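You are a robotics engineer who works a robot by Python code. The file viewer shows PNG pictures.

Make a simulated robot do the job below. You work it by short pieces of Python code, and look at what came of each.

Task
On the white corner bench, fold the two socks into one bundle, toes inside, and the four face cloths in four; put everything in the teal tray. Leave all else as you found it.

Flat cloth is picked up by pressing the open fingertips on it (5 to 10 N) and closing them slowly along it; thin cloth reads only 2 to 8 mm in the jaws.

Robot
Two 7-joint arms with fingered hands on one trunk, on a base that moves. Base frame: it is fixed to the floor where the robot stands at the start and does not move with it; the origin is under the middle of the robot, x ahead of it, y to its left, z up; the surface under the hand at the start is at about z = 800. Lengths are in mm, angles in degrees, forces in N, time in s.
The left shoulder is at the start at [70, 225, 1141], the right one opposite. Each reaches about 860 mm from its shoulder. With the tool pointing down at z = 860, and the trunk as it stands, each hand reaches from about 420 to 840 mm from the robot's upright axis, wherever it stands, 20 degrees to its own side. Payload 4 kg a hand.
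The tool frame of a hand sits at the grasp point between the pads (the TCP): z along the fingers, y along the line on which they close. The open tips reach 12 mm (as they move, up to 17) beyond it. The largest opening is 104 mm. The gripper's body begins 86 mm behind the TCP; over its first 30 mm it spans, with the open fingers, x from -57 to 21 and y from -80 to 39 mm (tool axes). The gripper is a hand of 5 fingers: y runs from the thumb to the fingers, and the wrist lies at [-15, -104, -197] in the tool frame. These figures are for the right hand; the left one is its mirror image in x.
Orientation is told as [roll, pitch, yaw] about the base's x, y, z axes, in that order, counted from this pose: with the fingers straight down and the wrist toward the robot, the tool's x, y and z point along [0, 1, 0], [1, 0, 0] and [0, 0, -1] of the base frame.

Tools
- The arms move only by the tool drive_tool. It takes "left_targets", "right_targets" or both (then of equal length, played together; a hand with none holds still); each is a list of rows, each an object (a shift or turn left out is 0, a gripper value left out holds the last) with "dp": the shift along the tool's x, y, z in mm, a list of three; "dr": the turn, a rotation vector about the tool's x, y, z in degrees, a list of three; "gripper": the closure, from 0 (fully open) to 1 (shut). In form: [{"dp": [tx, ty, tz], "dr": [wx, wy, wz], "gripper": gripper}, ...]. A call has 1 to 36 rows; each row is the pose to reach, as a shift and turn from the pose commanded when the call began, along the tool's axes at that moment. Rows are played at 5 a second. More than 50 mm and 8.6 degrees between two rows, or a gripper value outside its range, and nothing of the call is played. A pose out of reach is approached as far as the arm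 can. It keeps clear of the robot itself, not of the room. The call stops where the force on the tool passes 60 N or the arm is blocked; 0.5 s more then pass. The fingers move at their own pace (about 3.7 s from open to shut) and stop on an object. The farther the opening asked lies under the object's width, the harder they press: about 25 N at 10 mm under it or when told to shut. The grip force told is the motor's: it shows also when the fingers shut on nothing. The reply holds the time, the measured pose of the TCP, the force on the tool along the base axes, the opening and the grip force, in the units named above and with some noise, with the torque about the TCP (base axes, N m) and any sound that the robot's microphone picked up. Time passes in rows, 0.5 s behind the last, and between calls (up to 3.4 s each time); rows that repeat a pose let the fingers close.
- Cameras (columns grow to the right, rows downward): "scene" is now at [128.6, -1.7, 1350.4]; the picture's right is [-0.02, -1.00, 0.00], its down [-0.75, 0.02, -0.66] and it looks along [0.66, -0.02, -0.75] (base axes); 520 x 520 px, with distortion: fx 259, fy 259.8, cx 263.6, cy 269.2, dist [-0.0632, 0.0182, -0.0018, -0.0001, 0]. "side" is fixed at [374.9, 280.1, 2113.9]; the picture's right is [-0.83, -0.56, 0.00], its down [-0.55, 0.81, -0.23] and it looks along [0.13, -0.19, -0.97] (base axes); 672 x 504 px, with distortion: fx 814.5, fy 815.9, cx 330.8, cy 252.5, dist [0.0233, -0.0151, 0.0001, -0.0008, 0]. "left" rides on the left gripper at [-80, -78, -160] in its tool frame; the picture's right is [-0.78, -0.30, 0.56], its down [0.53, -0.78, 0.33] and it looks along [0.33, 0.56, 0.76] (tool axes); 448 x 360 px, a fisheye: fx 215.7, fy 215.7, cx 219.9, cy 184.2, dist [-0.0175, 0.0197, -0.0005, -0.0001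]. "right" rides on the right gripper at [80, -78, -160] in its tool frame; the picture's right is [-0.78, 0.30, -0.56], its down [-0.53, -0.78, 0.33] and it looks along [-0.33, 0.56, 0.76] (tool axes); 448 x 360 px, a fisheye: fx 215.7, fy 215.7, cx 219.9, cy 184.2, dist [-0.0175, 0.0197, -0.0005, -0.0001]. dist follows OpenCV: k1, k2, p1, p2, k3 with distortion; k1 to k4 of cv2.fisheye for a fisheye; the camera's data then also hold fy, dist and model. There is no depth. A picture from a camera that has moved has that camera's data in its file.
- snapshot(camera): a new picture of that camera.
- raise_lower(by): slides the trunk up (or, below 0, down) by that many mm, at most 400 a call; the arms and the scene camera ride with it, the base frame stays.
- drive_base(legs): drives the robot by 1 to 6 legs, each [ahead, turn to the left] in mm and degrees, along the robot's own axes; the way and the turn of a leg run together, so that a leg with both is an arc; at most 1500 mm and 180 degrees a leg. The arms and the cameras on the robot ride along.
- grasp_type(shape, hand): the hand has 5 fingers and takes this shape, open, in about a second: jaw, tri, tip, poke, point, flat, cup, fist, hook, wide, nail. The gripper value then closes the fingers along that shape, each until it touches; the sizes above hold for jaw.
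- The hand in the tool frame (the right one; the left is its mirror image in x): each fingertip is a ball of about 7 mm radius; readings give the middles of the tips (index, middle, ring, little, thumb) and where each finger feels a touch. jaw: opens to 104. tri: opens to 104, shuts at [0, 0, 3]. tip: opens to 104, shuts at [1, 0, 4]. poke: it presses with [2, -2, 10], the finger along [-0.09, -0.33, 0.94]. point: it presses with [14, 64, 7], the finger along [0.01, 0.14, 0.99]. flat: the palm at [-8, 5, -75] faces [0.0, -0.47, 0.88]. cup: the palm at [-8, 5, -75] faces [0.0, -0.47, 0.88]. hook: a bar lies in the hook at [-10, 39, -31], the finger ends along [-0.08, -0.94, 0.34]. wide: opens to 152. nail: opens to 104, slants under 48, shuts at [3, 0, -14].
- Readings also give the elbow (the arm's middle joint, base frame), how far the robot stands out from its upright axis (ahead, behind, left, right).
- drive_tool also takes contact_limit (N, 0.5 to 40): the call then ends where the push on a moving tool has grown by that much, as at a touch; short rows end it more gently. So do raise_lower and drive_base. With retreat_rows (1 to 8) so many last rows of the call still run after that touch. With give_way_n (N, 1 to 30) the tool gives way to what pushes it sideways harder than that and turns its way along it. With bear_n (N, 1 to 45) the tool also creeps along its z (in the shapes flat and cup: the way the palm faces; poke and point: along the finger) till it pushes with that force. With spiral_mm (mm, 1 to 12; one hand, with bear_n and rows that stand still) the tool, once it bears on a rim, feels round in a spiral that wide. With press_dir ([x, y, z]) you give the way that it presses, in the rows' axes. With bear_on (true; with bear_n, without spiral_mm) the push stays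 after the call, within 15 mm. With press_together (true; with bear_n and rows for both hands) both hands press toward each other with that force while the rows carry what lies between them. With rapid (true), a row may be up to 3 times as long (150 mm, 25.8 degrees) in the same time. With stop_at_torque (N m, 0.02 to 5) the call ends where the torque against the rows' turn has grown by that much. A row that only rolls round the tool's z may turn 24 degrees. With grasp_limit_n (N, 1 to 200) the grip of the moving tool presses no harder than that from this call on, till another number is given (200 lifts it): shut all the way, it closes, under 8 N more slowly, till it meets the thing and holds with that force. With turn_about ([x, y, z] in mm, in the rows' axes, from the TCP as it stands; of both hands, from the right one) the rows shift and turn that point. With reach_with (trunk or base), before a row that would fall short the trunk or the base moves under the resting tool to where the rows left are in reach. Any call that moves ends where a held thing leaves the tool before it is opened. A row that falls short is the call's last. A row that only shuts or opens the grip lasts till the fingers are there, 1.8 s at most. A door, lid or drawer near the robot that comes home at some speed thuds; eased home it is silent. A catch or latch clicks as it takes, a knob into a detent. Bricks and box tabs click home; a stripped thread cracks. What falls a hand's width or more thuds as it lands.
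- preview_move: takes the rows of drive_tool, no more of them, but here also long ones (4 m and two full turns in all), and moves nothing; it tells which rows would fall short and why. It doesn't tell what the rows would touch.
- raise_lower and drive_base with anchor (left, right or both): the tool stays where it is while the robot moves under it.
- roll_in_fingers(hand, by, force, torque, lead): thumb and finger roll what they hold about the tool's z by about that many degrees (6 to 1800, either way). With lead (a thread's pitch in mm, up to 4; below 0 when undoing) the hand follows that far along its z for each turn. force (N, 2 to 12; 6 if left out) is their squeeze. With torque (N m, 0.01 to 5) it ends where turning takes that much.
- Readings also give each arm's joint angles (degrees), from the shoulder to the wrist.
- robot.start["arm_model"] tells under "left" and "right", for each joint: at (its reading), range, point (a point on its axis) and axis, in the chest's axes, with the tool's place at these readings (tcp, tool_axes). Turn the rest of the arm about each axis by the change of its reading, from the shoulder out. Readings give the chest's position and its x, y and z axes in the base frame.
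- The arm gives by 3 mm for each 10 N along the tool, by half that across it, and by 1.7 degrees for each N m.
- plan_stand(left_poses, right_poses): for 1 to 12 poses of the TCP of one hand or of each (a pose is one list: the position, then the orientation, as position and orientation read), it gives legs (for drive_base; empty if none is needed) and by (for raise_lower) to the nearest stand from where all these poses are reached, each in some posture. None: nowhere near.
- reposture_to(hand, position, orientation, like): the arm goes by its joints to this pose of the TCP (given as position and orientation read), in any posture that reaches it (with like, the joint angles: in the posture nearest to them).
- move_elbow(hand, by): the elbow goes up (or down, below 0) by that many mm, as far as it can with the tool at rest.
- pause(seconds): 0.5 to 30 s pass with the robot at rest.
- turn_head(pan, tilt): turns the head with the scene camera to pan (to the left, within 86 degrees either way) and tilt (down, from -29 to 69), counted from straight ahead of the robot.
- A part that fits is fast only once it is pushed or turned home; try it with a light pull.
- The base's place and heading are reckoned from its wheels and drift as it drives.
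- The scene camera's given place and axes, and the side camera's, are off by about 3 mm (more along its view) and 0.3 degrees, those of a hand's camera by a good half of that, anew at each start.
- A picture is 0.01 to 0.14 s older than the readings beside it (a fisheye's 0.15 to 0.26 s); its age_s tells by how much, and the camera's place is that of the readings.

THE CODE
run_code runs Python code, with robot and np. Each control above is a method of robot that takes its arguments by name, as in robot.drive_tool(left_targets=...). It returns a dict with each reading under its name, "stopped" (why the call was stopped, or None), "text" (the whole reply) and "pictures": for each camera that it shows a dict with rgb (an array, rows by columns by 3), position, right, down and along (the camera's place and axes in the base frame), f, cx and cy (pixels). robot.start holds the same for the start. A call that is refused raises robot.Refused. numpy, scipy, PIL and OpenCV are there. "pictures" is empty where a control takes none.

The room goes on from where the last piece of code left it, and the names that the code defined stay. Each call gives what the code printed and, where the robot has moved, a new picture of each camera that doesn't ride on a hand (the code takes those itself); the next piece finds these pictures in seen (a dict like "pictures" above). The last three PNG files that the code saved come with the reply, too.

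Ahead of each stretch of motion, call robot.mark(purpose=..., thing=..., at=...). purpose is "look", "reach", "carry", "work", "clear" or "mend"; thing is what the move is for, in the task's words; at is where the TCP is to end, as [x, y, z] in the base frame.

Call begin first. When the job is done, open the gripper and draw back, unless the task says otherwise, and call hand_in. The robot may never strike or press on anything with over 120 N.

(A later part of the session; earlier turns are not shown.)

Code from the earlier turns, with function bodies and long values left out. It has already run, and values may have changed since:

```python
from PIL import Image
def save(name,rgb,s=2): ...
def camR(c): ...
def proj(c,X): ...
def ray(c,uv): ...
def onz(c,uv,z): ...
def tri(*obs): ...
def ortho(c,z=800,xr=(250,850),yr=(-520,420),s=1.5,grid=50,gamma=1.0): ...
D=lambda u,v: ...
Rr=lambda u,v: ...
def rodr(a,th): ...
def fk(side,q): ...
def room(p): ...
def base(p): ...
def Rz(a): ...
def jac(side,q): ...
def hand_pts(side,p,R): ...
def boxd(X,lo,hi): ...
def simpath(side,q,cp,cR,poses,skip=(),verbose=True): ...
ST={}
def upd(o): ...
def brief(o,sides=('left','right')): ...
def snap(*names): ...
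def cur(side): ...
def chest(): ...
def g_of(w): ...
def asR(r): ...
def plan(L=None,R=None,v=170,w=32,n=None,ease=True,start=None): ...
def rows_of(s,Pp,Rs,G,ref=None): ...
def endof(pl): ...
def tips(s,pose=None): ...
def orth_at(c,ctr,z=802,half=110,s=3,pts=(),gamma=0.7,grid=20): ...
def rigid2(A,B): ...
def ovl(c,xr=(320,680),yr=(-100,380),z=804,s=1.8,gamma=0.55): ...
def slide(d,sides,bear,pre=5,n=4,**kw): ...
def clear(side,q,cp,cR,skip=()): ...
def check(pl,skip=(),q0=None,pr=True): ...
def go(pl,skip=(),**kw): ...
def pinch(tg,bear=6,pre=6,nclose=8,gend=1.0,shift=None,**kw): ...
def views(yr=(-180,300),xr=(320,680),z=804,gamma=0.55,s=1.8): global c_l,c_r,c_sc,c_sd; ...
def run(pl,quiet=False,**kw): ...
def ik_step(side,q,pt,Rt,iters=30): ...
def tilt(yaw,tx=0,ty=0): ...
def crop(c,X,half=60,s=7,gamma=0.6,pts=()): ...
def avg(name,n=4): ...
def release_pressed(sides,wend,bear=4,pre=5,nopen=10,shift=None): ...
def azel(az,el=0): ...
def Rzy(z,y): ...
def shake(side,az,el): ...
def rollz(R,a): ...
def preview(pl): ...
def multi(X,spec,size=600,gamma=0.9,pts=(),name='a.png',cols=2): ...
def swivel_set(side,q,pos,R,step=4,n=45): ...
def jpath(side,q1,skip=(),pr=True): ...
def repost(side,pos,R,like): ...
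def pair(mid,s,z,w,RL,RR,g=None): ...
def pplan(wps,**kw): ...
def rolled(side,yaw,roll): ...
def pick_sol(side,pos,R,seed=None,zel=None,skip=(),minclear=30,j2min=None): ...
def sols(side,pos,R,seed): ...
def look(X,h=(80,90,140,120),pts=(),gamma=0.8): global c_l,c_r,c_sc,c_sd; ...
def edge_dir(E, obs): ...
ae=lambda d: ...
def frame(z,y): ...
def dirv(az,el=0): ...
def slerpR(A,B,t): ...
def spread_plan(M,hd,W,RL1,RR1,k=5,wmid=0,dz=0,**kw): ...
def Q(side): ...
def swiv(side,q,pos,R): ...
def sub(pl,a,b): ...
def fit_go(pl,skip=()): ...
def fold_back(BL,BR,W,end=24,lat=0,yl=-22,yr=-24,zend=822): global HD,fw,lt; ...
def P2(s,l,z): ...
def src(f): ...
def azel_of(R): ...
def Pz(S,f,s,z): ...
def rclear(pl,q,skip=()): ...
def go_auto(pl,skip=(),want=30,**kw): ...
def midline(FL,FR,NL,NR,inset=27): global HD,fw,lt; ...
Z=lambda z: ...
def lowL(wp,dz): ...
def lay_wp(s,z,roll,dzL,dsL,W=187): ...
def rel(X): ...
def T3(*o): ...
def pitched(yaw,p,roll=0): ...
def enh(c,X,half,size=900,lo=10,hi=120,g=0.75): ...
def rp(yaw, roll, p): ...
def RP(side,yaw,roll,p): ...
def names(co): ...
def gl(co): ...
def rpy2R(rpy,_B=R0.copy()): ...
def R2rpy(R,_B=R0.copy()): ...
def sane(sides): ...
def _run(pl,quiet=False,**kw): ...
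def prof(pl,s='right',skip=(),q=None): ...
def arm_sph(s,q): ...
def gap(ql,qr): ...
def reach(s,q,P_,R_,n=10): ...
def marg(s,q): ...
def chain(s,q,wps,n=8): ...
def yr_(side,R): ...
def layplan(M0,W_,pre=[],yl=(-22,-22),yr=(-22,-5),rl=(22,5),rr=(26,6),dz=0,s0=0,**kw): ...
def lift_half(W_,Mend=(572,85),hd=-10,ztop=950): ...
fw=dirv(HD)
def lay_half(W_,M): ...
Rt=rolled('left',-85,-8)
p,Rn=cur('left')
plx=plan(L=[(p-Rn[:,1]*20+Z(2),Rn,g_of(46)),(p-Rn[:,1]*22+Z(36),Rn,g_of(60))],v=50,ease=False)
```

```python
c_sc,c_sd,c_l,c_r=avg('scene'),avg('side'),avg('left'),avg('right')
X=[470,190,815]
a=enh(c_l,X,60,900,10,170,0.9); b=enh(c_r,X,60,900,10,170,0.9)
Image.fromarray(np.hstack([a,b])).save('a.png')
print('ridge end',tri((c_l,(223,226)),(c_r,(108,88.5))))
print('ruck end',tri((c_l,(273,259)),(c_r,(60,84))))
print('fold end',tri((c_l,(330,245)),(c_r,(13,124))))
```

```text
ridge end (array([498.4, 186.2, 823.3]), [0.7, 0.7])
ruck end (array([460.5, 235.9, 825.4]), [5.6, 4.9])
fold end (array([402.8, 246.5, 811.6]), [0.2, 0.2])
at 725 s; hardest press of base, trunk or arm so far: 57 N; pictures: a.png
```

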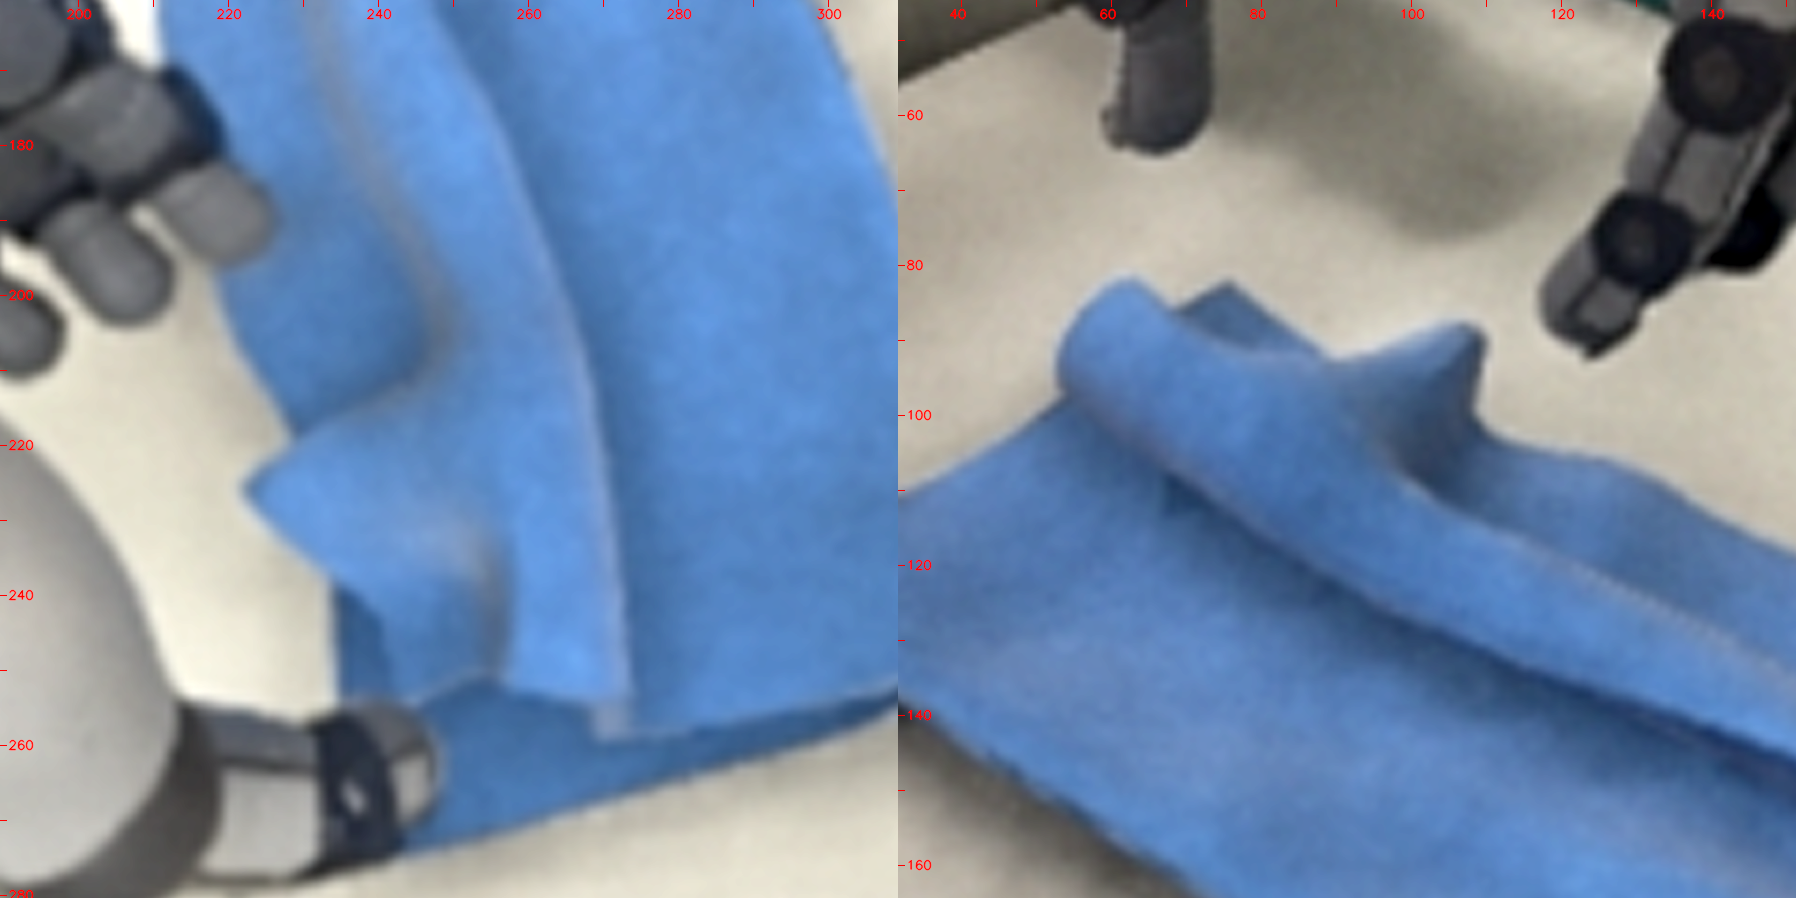

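```python
robot.mark(purpose='mend',thing='blue face cloth',at=[509,190,820])
Rn=rolled('left',-88,2)
plx=plan(L=[((488,190,842),Rn,g_of(44)),((488,188,820),Rn,g_of(34))],v=60)
o=go(plx)
p,Rn=cur('left')
plx=plan(L=[((488,188,818),Rn,1.0)],n=7,ease=False); Pp,Rs,G=plx['left']
o=run({'left':(np.vstack([Pp,Pp[-1:],Pp[-1:]]),list(Rs)+[Rs[-1]]*2,np.r_[G,1,1])},grasp_limit_n=14)
look([485,188,815],h=(40,0,70,60))
```

```text
left rows 6 maxerr 0.2 q [49, 60, -88, 107, 74, -30, -20] elb [ 432.  562. 1154.] worst ('counter', 77, 5) min|j6| 30
hands gap min 126 at 5 OK
t 726.9 stopped: None
  left [487.8, 187.1, 819.9] [-2.1, 0.0, -87.7] F [1.1, 2.1, 1.7] w 31.8 gf 4.8 q [50, 60, -89, 107, 74, -30, -19] elb [434.0, 561.0, 1156.0]
  * left joints allow a turn about the tool's z of: [180.0, 0.0]
  * hardest press of base, trunk or arm so far: 57 N
  * stops so far: 3
t 729.2 stopped: None
  left [488.3, 188.2, 818.2] [-2.1, 0.0, -87.6] F [2.0, 1.9, 2.5] w 10.4 gf 14.2 q [50, 60, -89, 107, 74, -29, -19] elb [433.0, 561.0, 1155.0]
  * left_mean force: [1.66, 1.86, 2.37]
  * right_mean force: [0.5, -0.73, 0.48]
  * left joints allow a turn about the tool's z of: [180.0, 0.0]
  * hardest press of base, trunk or arm so far: 57 N
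  * stops so far: 3
at 729 s; hardest press of base, trunk or arm so far: 57 N; pictures: scene, side, a.png
```

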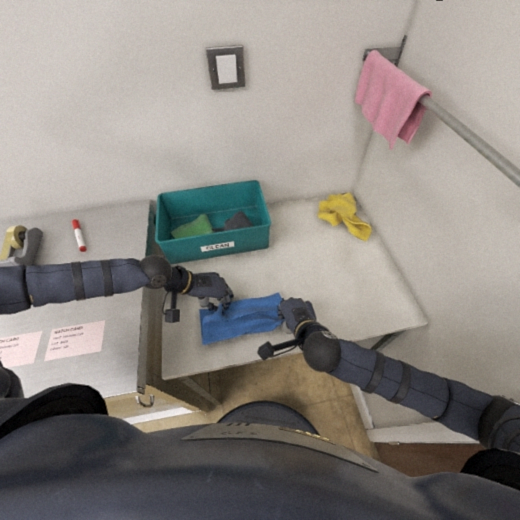

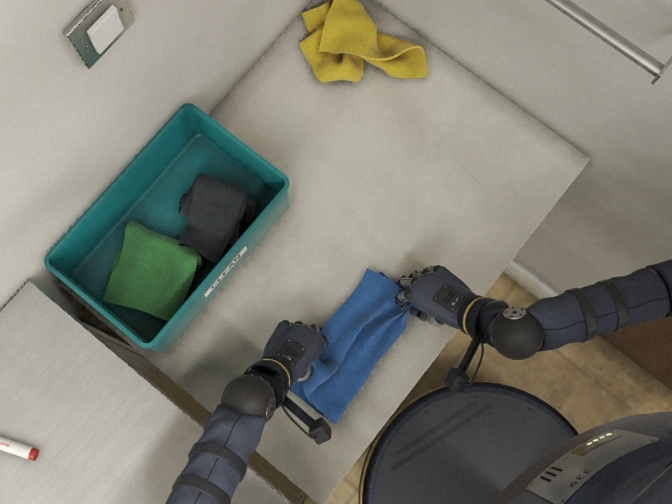

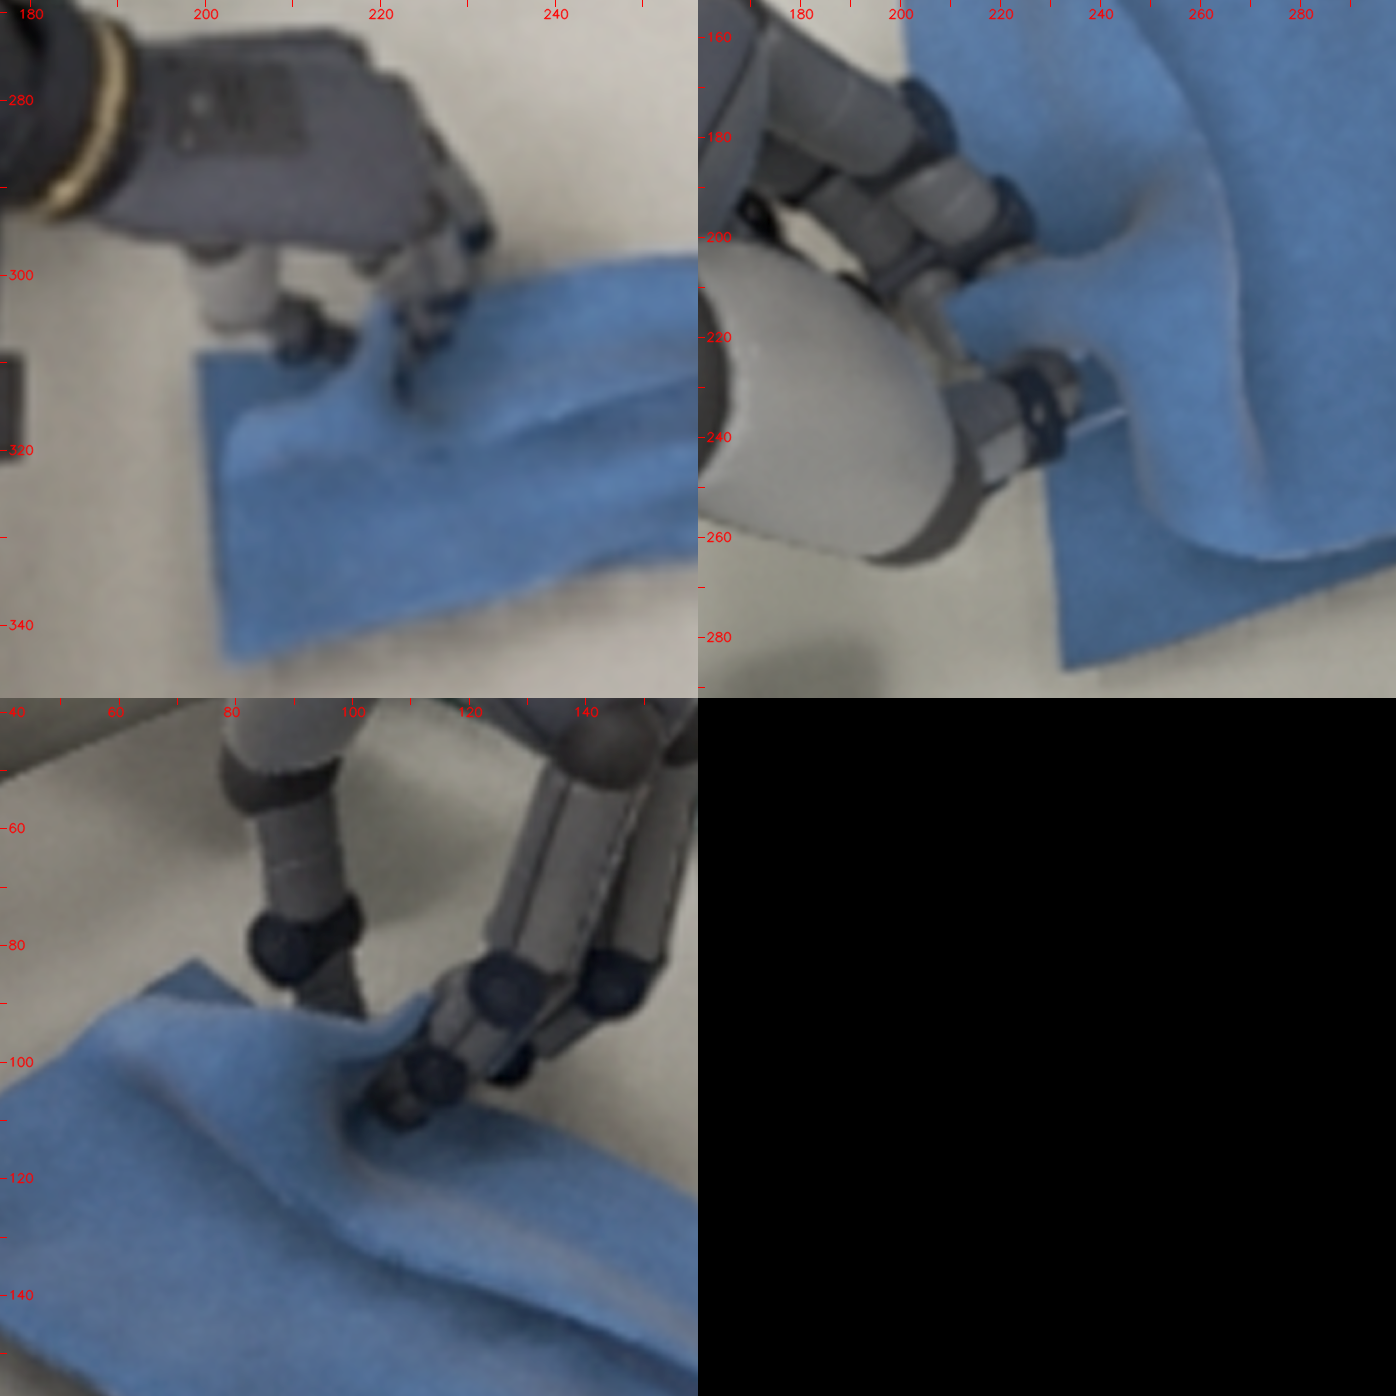

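```python
plx=plan(L=[((494,188,846),Rn,1.0),((507,187,840),Rn,1.0),((513,186,820),Rn,1.0)],v=45)
o=go(plx)
views(yr=(-80,300),xr=(340,660),z=806,gamma=0.85,s=2.3)
```

```text
left rows 9 maxerr 0.1 q [52, 58, -88, 103, 81, -31, -26] elb [ 439.  554. 1156.] worst ('counter', 77, 8) min|j6| 30
hands gap min 126 at 0 OK
t 731.5 stopped: None
  left [513.1, 185.9, 819.8] [-2.1, 0.0, -88.2] F [-0.7, 1.0, 0.3] w 8.1 gf 14.0 q [51, 58, -88, 103, 82, -31, -27] elb [439.0, 553.0, 1154.0]
  * left joints allow a turn about the tool's z of: [170.0, 0.0]
  * hardest press of base, trunk or arm so far: 57 N
  * stops so far: 3
at 731 s; hardest press of base, trunk or arm so far: 57 N; pictures: scene, side, hands.png, o1.png
```

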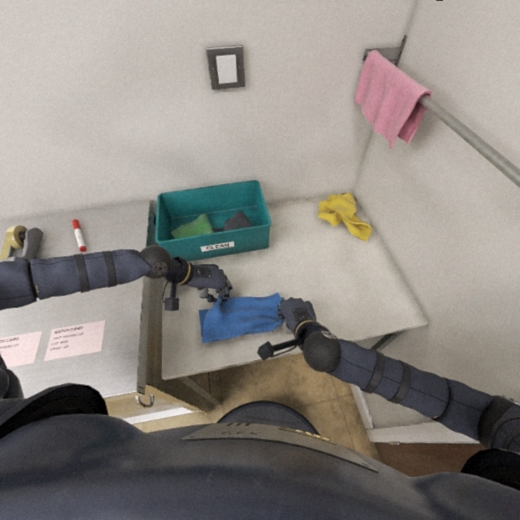

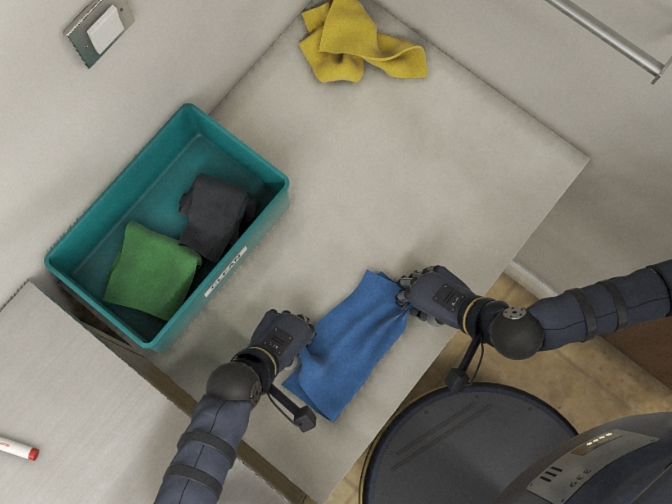

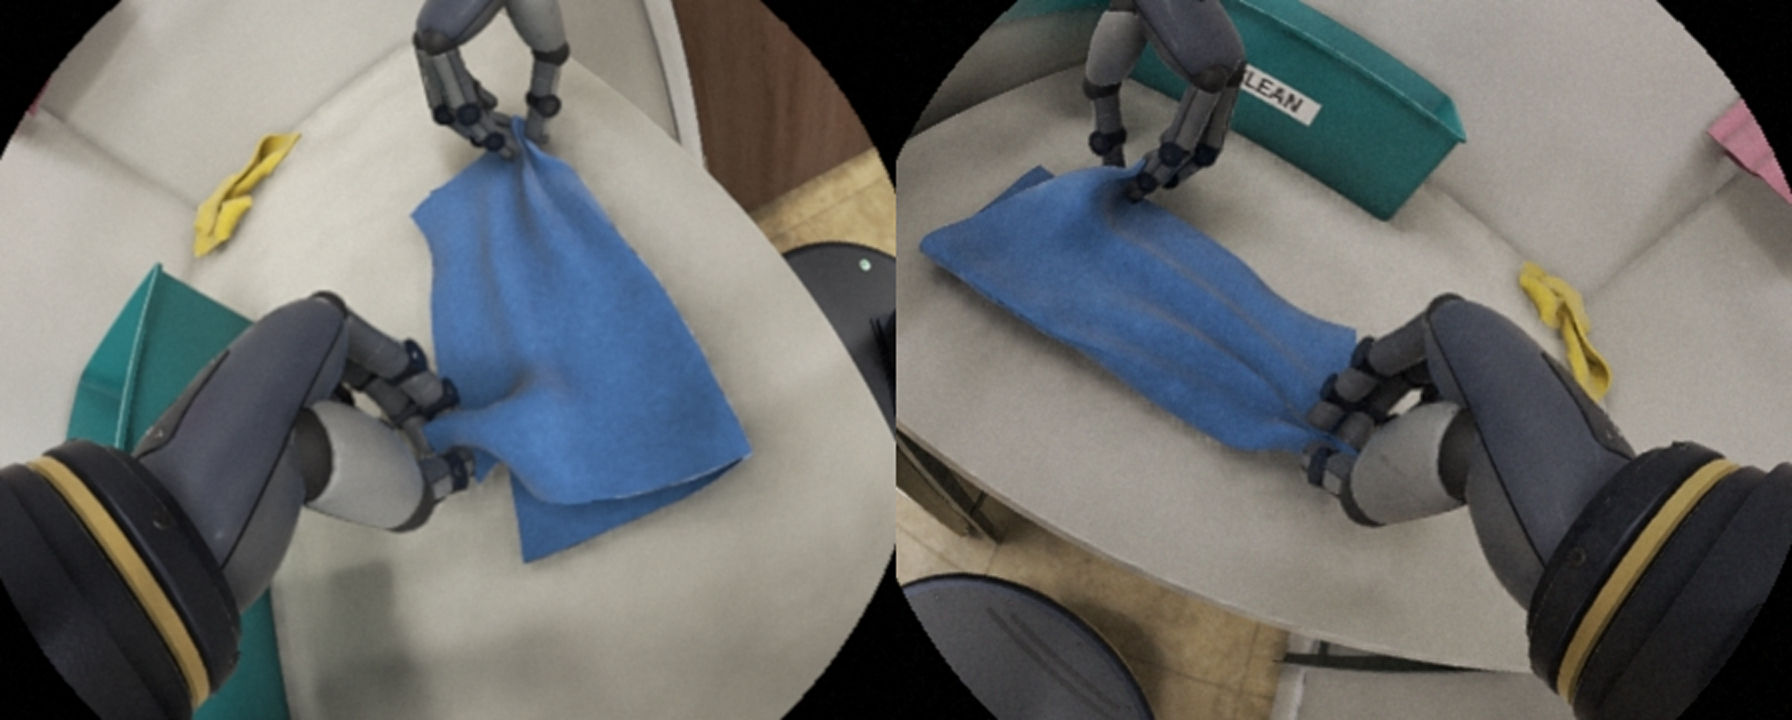

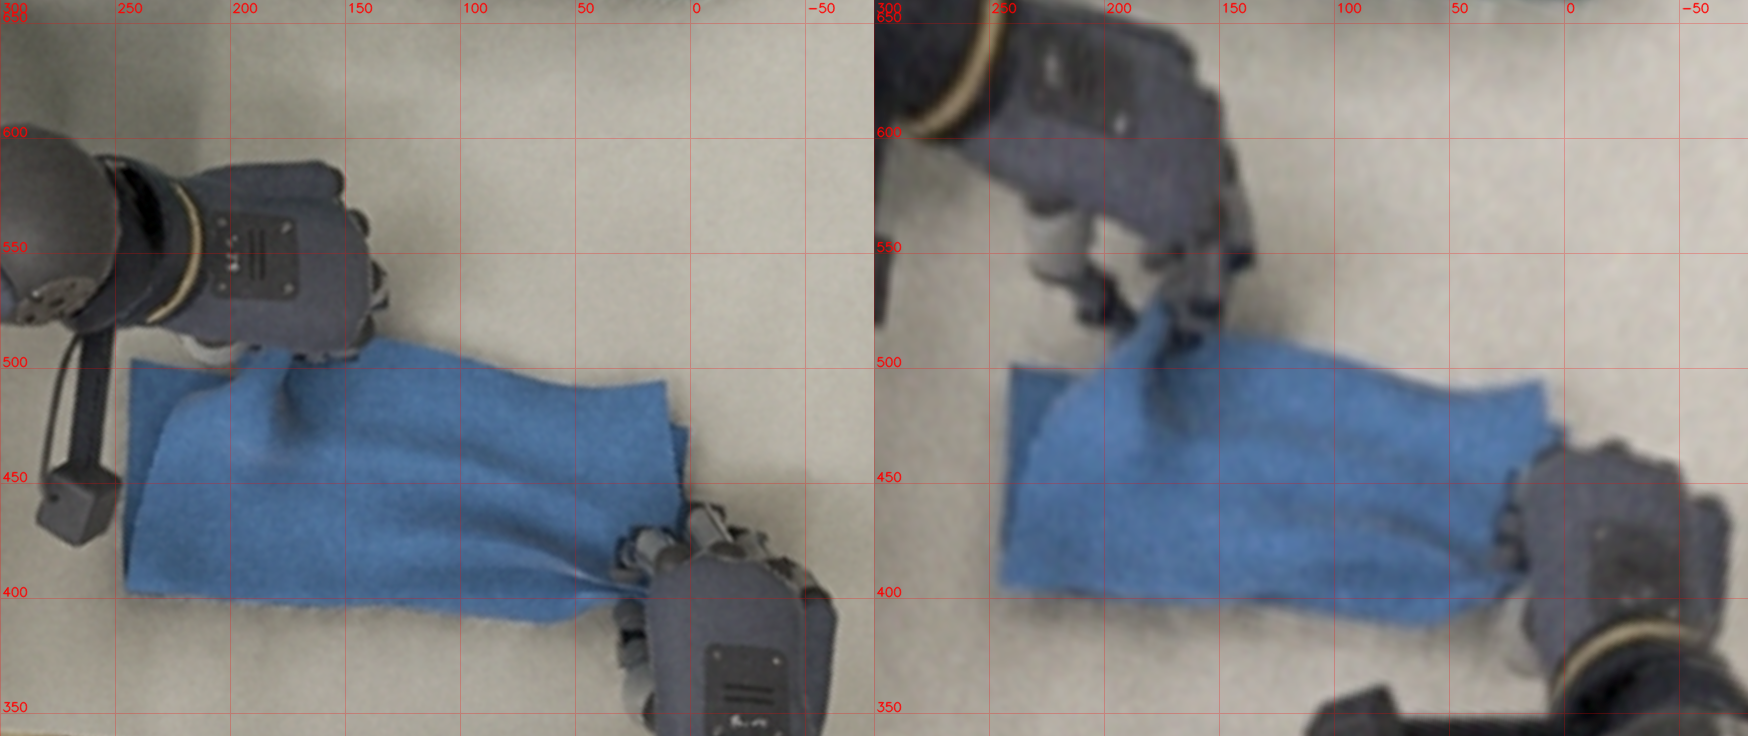

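```python
robot.mark(purpose='work',thing='blue face cloth',at=[512,212,815])
p,Rn=cur('left')
o=release_pressed(['left'],60,bear=4,pre=4,nopen=10,shift={'left':-Rn[:,1]*25})
views(yr=(-80,300),xr=(340,660),z=806,gamma=0.85,s=2.3)
```

```text
t 735.0 stopped: None
  left [511.7, 210.3, 813.1] [-2.1, -0.3, -88.1] F [0.7, -1.7, 3.5] w 49.6 gf 6.2 q [49, 61, -87, 103, 86, -29, -33] elb [429.0, 569.0, 1159.0]
  * left joints allow a turn about the tool's z of: [170.0, 0.0]
  * hardest press of base, trunk or arm so far: 57 N
  * stops so far: 3
at 735 s; hardest press of base, trunk or arm so far: 57 N; pictures: scene, side, hands.png, o1.png
```

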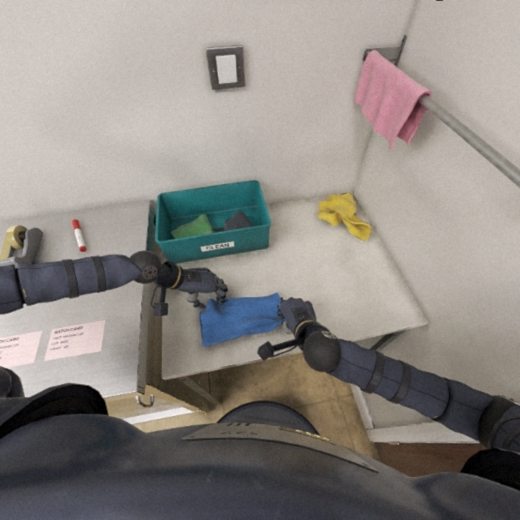

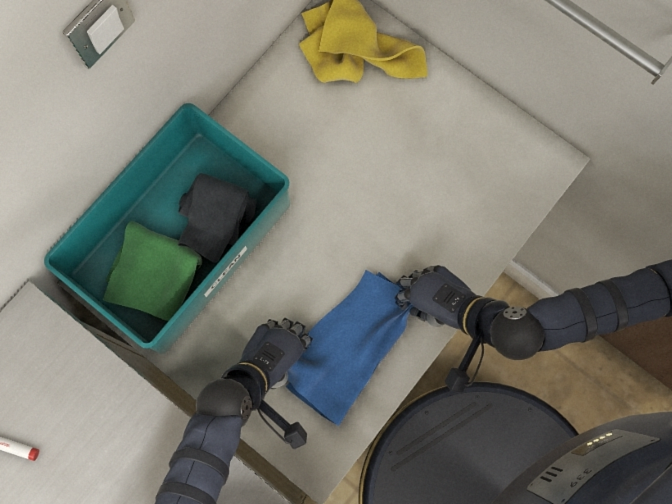

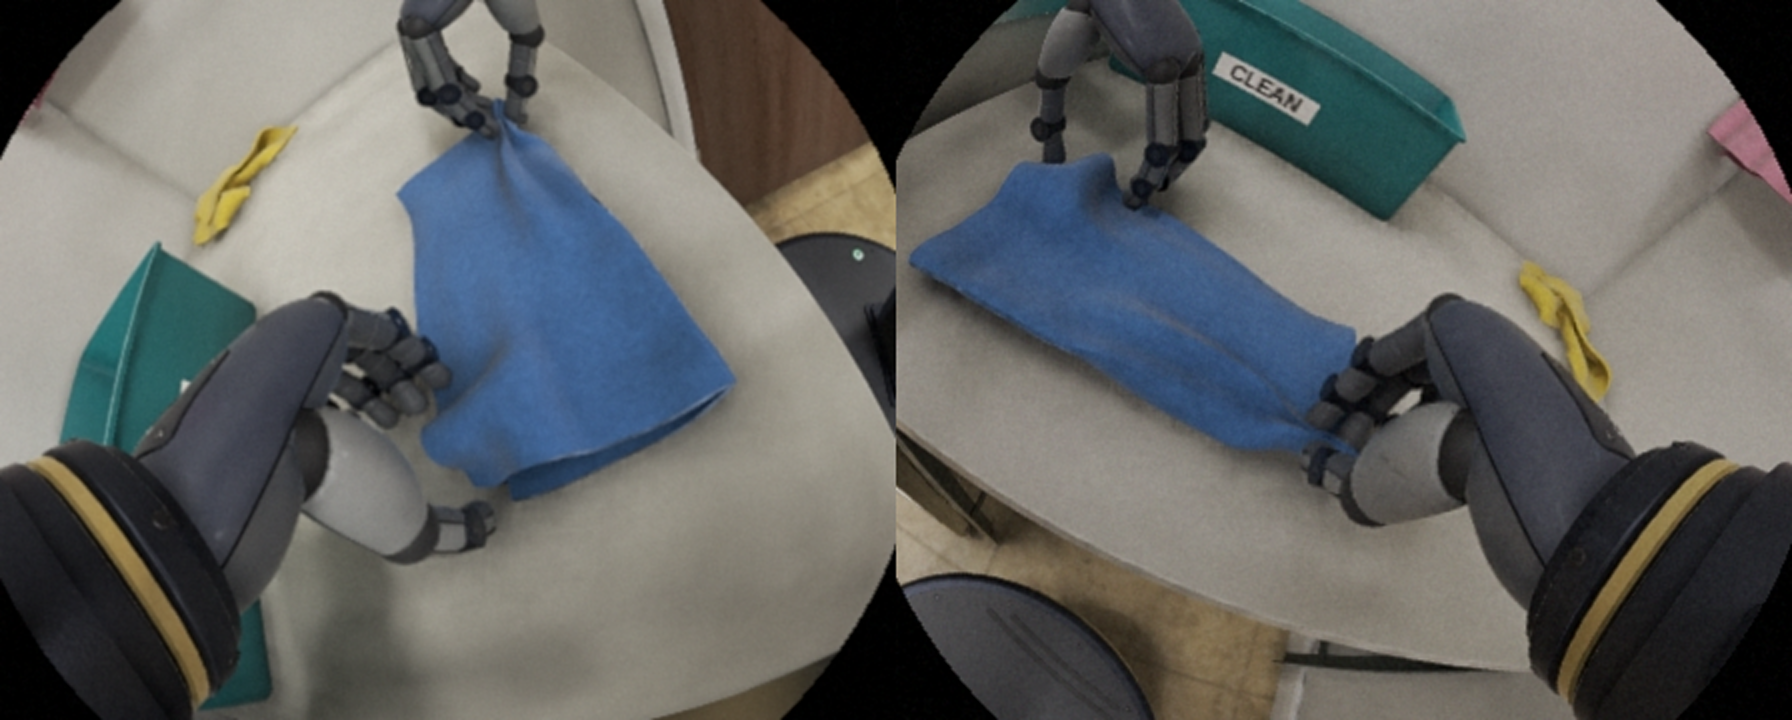

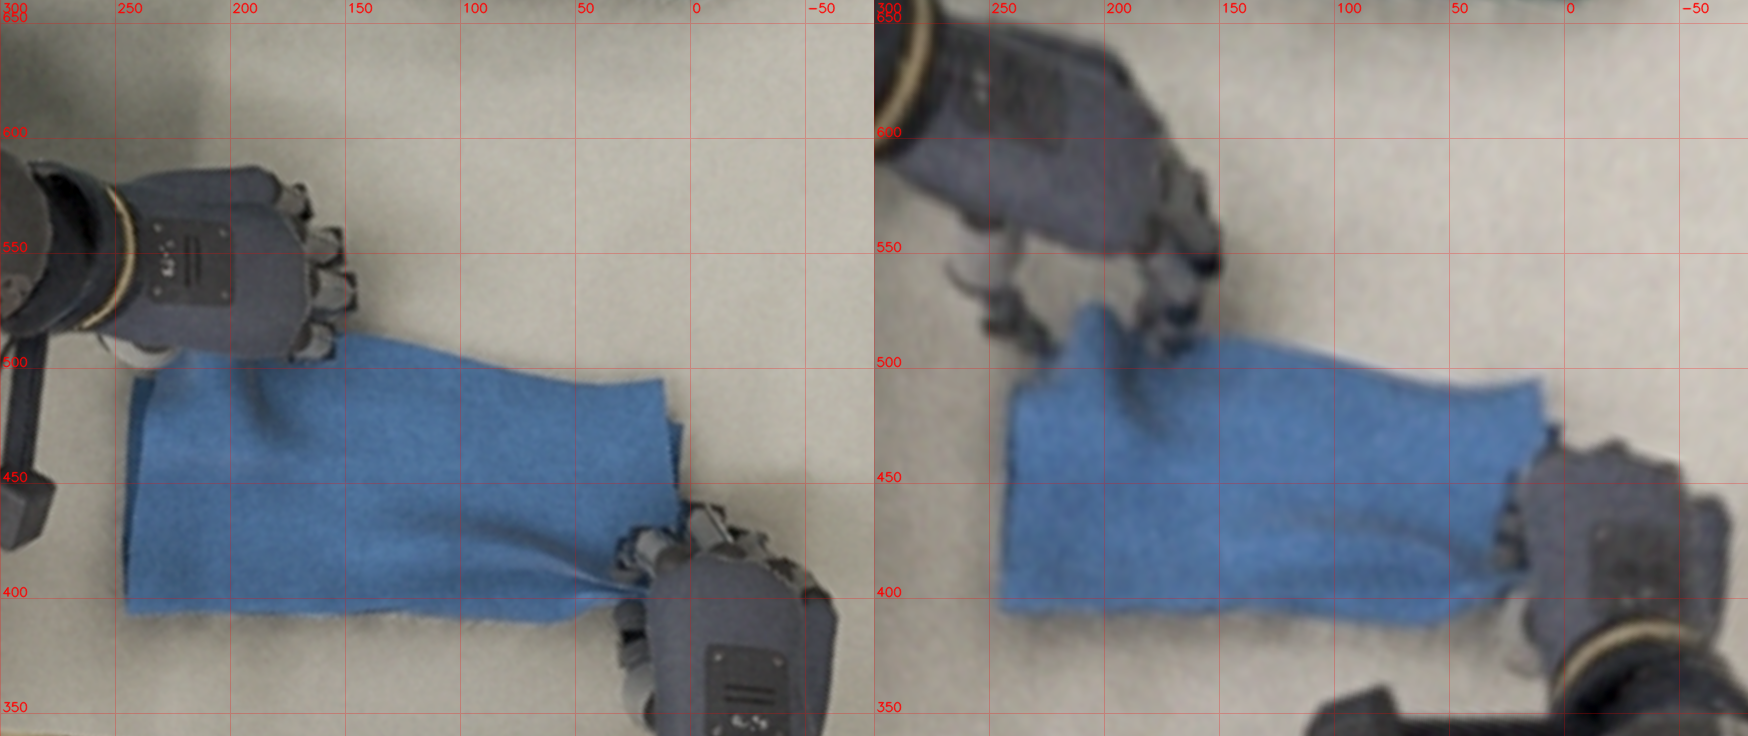

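```python
pL_,RL_=cur('left'); pR_,RR_=cur('right')
RL2=rolled('left',-91,3)
robot.mark(purpose='reach',thing='blue face cloth',at=[444,134,818])
plx=plan(L=[(pL_+[0,2,22],RL_,g_of(66)),(pL_+[-14,-12,48],RL2,g_of(80))],R=[(pR_-fw*14+Z(2),RR_,g_of(22)),(pR_-fw*26+Z(5),RR_,g_of(40))],n=8,ease=False)
o=go(plx)
plx=plan(L=[((475,165,866),RL2,g_of(94)),((448,137,858),RL2,g_of(100))],R=[(pR_-fw*26+[0,-8,42],rolled('right',-18,6),g_of(42)),((415,-70,895),rolled('right',-42,6),g_of(42))],v=130)
o=go_auto(plx,want=15)
views(yr=(-80,300),xr=(340,660),z=808,gamma=0.85,s=2.3)
```

```text
left rows 8 maxerr 0.1 q [54, 63, -86, 110, 85, -36, -29] elb [ 431.  574. 1176.] worst ('counter', 61, 0) min|j6| 30
right rows 8 maxerr 0.0 q [19, 32, -74, 120, -14, -67, 68] elb [  36. -229. 1000.] worst ('wallR', 27, 6) min|j6| 65
hands gap min 153 at 7 OK
t 737.3 stopped: None
  left [498.1, 198.2, 859.8] [-2.7, 0.3, -90.9] F [0.0, 1.8, -1.7] w 81.0 gf 0.0 q [53, 63, -86, 110, 84, -36, -28] elb [431.0, 574.0, 1174.0]
  right [369.8, 30.9, 827.0] [5.5, -10.0, -6.7] F [1.4, -1.2, -0.8] w 38.1 gf 0.0 q [18, 32, -74, 120, -14, -67, 68] elb [35.0, -228.0, 999.0]
  * left joints allow a turn about the tool's z of: [170.0, -120.0]
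  * right joints allow a turn about the tool's z of: [90.0, -90.0]
  * hardest press of base, trunk or arm so far: 57 N
  * stops so far: 3
left rows 9 maxerr 0.2 q [52, 55, -86, 115, 65, -38, -6] elb [ 447.  536. 1146.] worst ('counter', 104, 0) min|j6| 36
right rows 9 maxerr 0.2 q [24, 25, -55, 120, 0, -97, 76] elb [  83. -214.  999.] worst ('wallR', 30, 0) min|j6| 70
hands gap min 97 at 4 OK
t 739.5 stopped: None
  left [447.7, 136.8, 857.8] [-3.3, -0.1, -90.9] F [1.5, 1.7, 0.4] w 97.3 gf 0.0 q [51, 55, -86, 115, 65, -38, -7] elb [446.0, 537.0, 1144.0]
  right [414.4, -69.6, 894.7] [6.3, 0.4, -42.2] F [-0.7, 0.8, -0.7] w 40.3 gf 0.1 q [24, 26, -55, 120, 1, -97, 77] elb [83.0, -216.0, 1000.0]
  * left joints allow a turn about the tool's z of: [190.0, -110.0]
  * right joints allow a turn about the tool's z of: [40.0, -270.0]
  * hardest press of base, trunk or arm so far: 57 N
  * stops so far: 3
at 739 s; hardest press of base, trunk or arm so far: 57 N; pictures: scene, side, hands.png, o1.png
```

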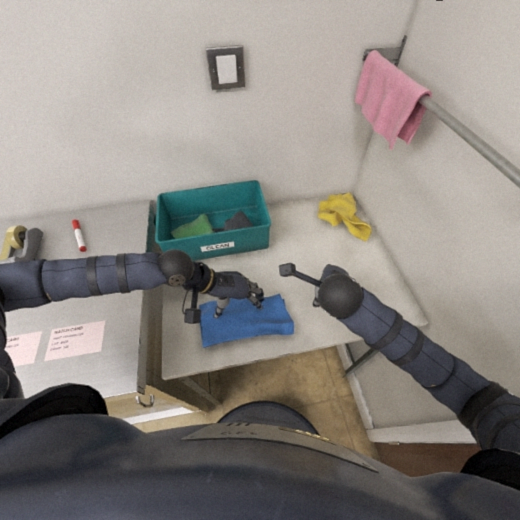

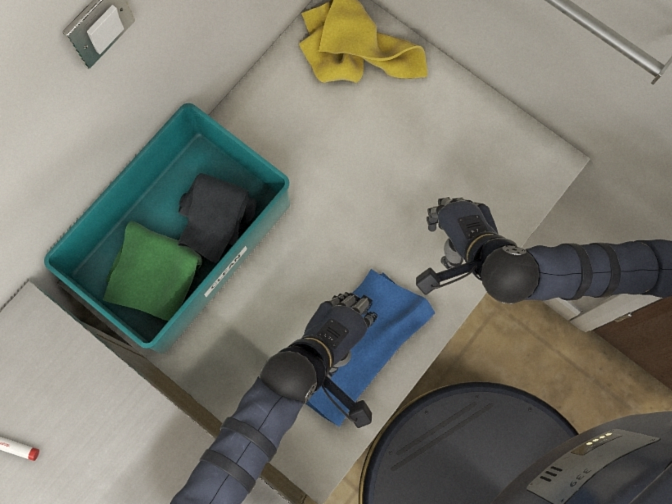

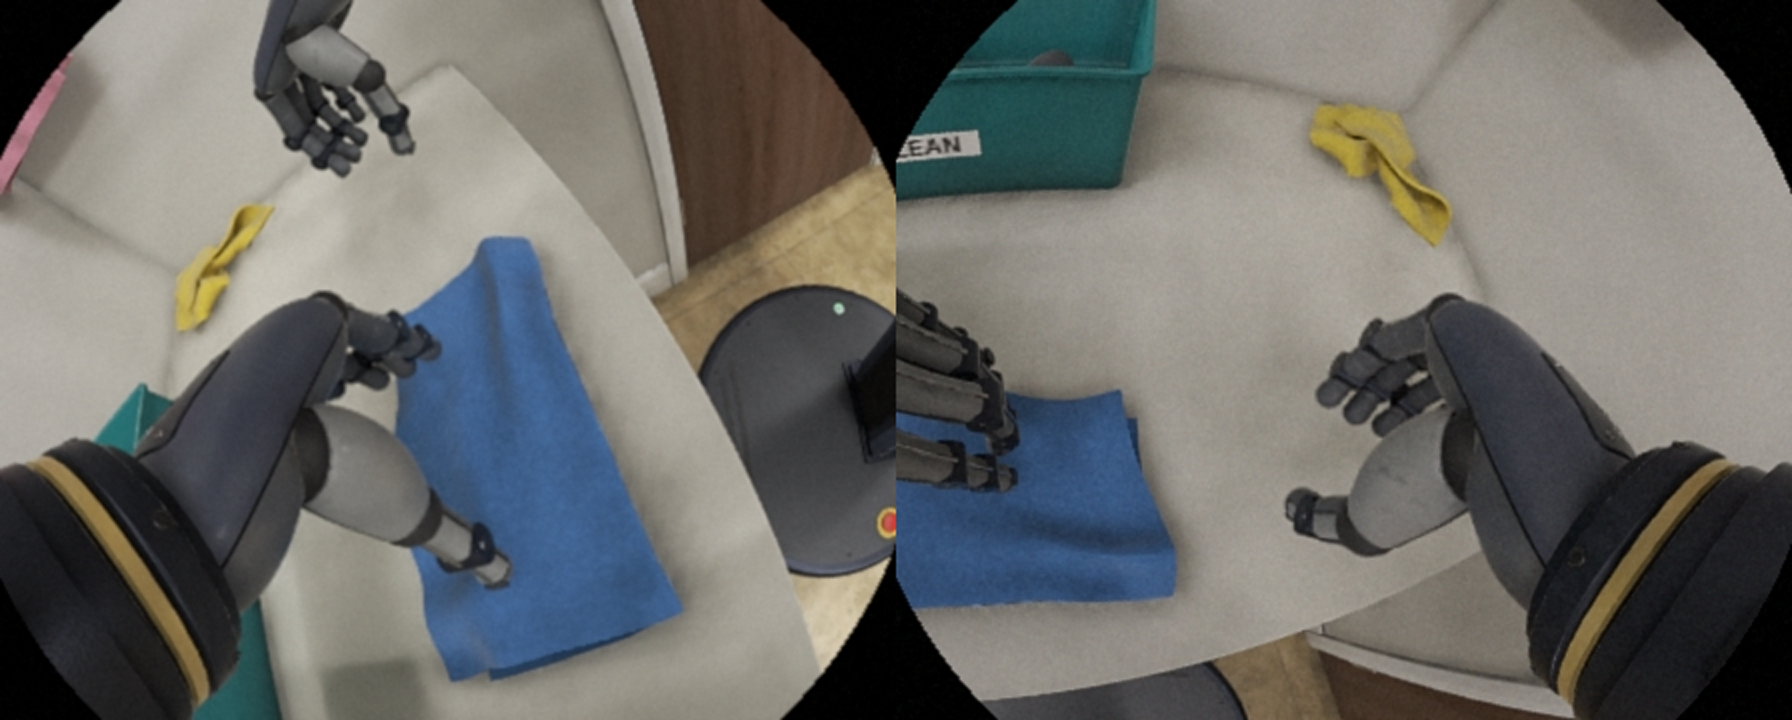

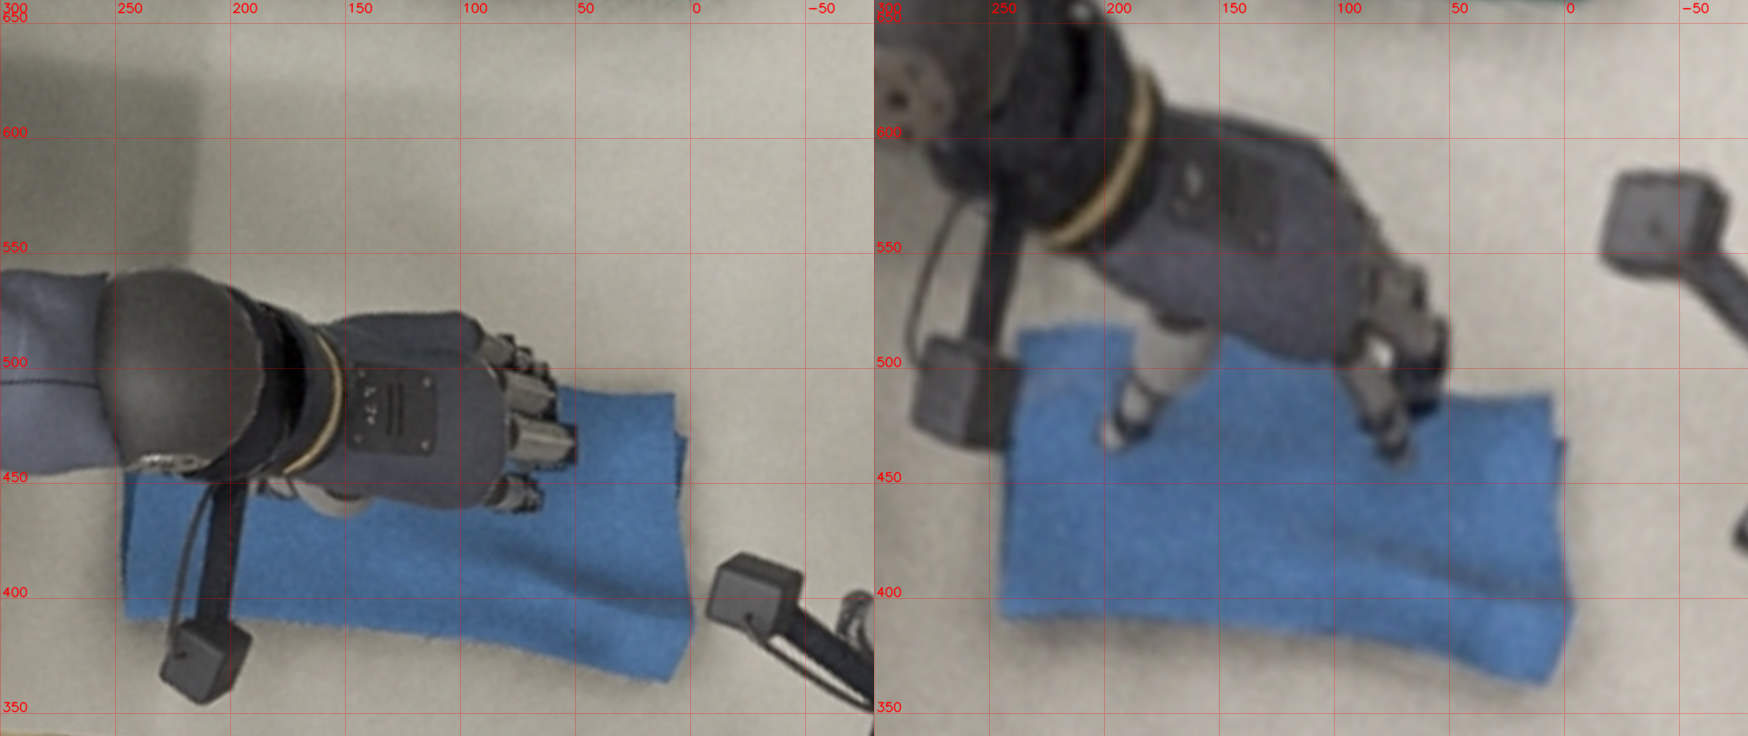

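```python
RL2=rolled('left',-96,3)
o=go(plan(L=[((437,132,828),RL2,g_of(100))],n=4))
robot.mark(purpose='work',thing='blue face cloth',at=[437,132,816])
o=pinch({'left':[437,132,820]},bear=8,pre=6,nclose=18,grasp_limit_n=16)
look([440,130,820],h=(55,80,130,130))
```

```text
left rows 4 maxerr 0.1 q [50, 52, -88, 111, 67, -36, -14] elb [ 447.  524. 1131.] worst ('counter', 100, 3) min|j6| 36
hands gap min 115 at 0 OK
t 740.6 stopped: None
  left [437.1, 132.5, 827.8] [-2.8, 0.4, -96.2] F [1.1, 0.9, -0.5] w 97.3 gf 0.1 q [51, 52, -90, 111, 67, -36, -14] elb [450.0, 522.0, 1134.0]
  * left joints allow a turn about the tool's z of: [190.0, -120.0]
  * hardest press of base, trunk or arm so far: 57 N
  * stops so far: 3
t 748.3 stopped: None
  left [436.5, 129.5, 815.9] [-2.6, -0.3, -96.2] F [0.4, -0.5, 8.5] w 18.5 gf 16.1 q [50, 51, -90, 109, 67, -34, -15] elb [448.0, 519.0, 1127.0]
  * left_mean force: [0.11, 0.85, 7.81]
  * right_mean force: [-0.88, -0.37, -0.7]
  * left joints allow a turn about the tool's z of: [190.0, -140.0]
  * hardest press of base, trunk or arm so far: 57 N
  * stops so far: 3
at 748 s; hardest press of base, trunk or arm so far: 57 N; pictures: scene, side, a.png
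```

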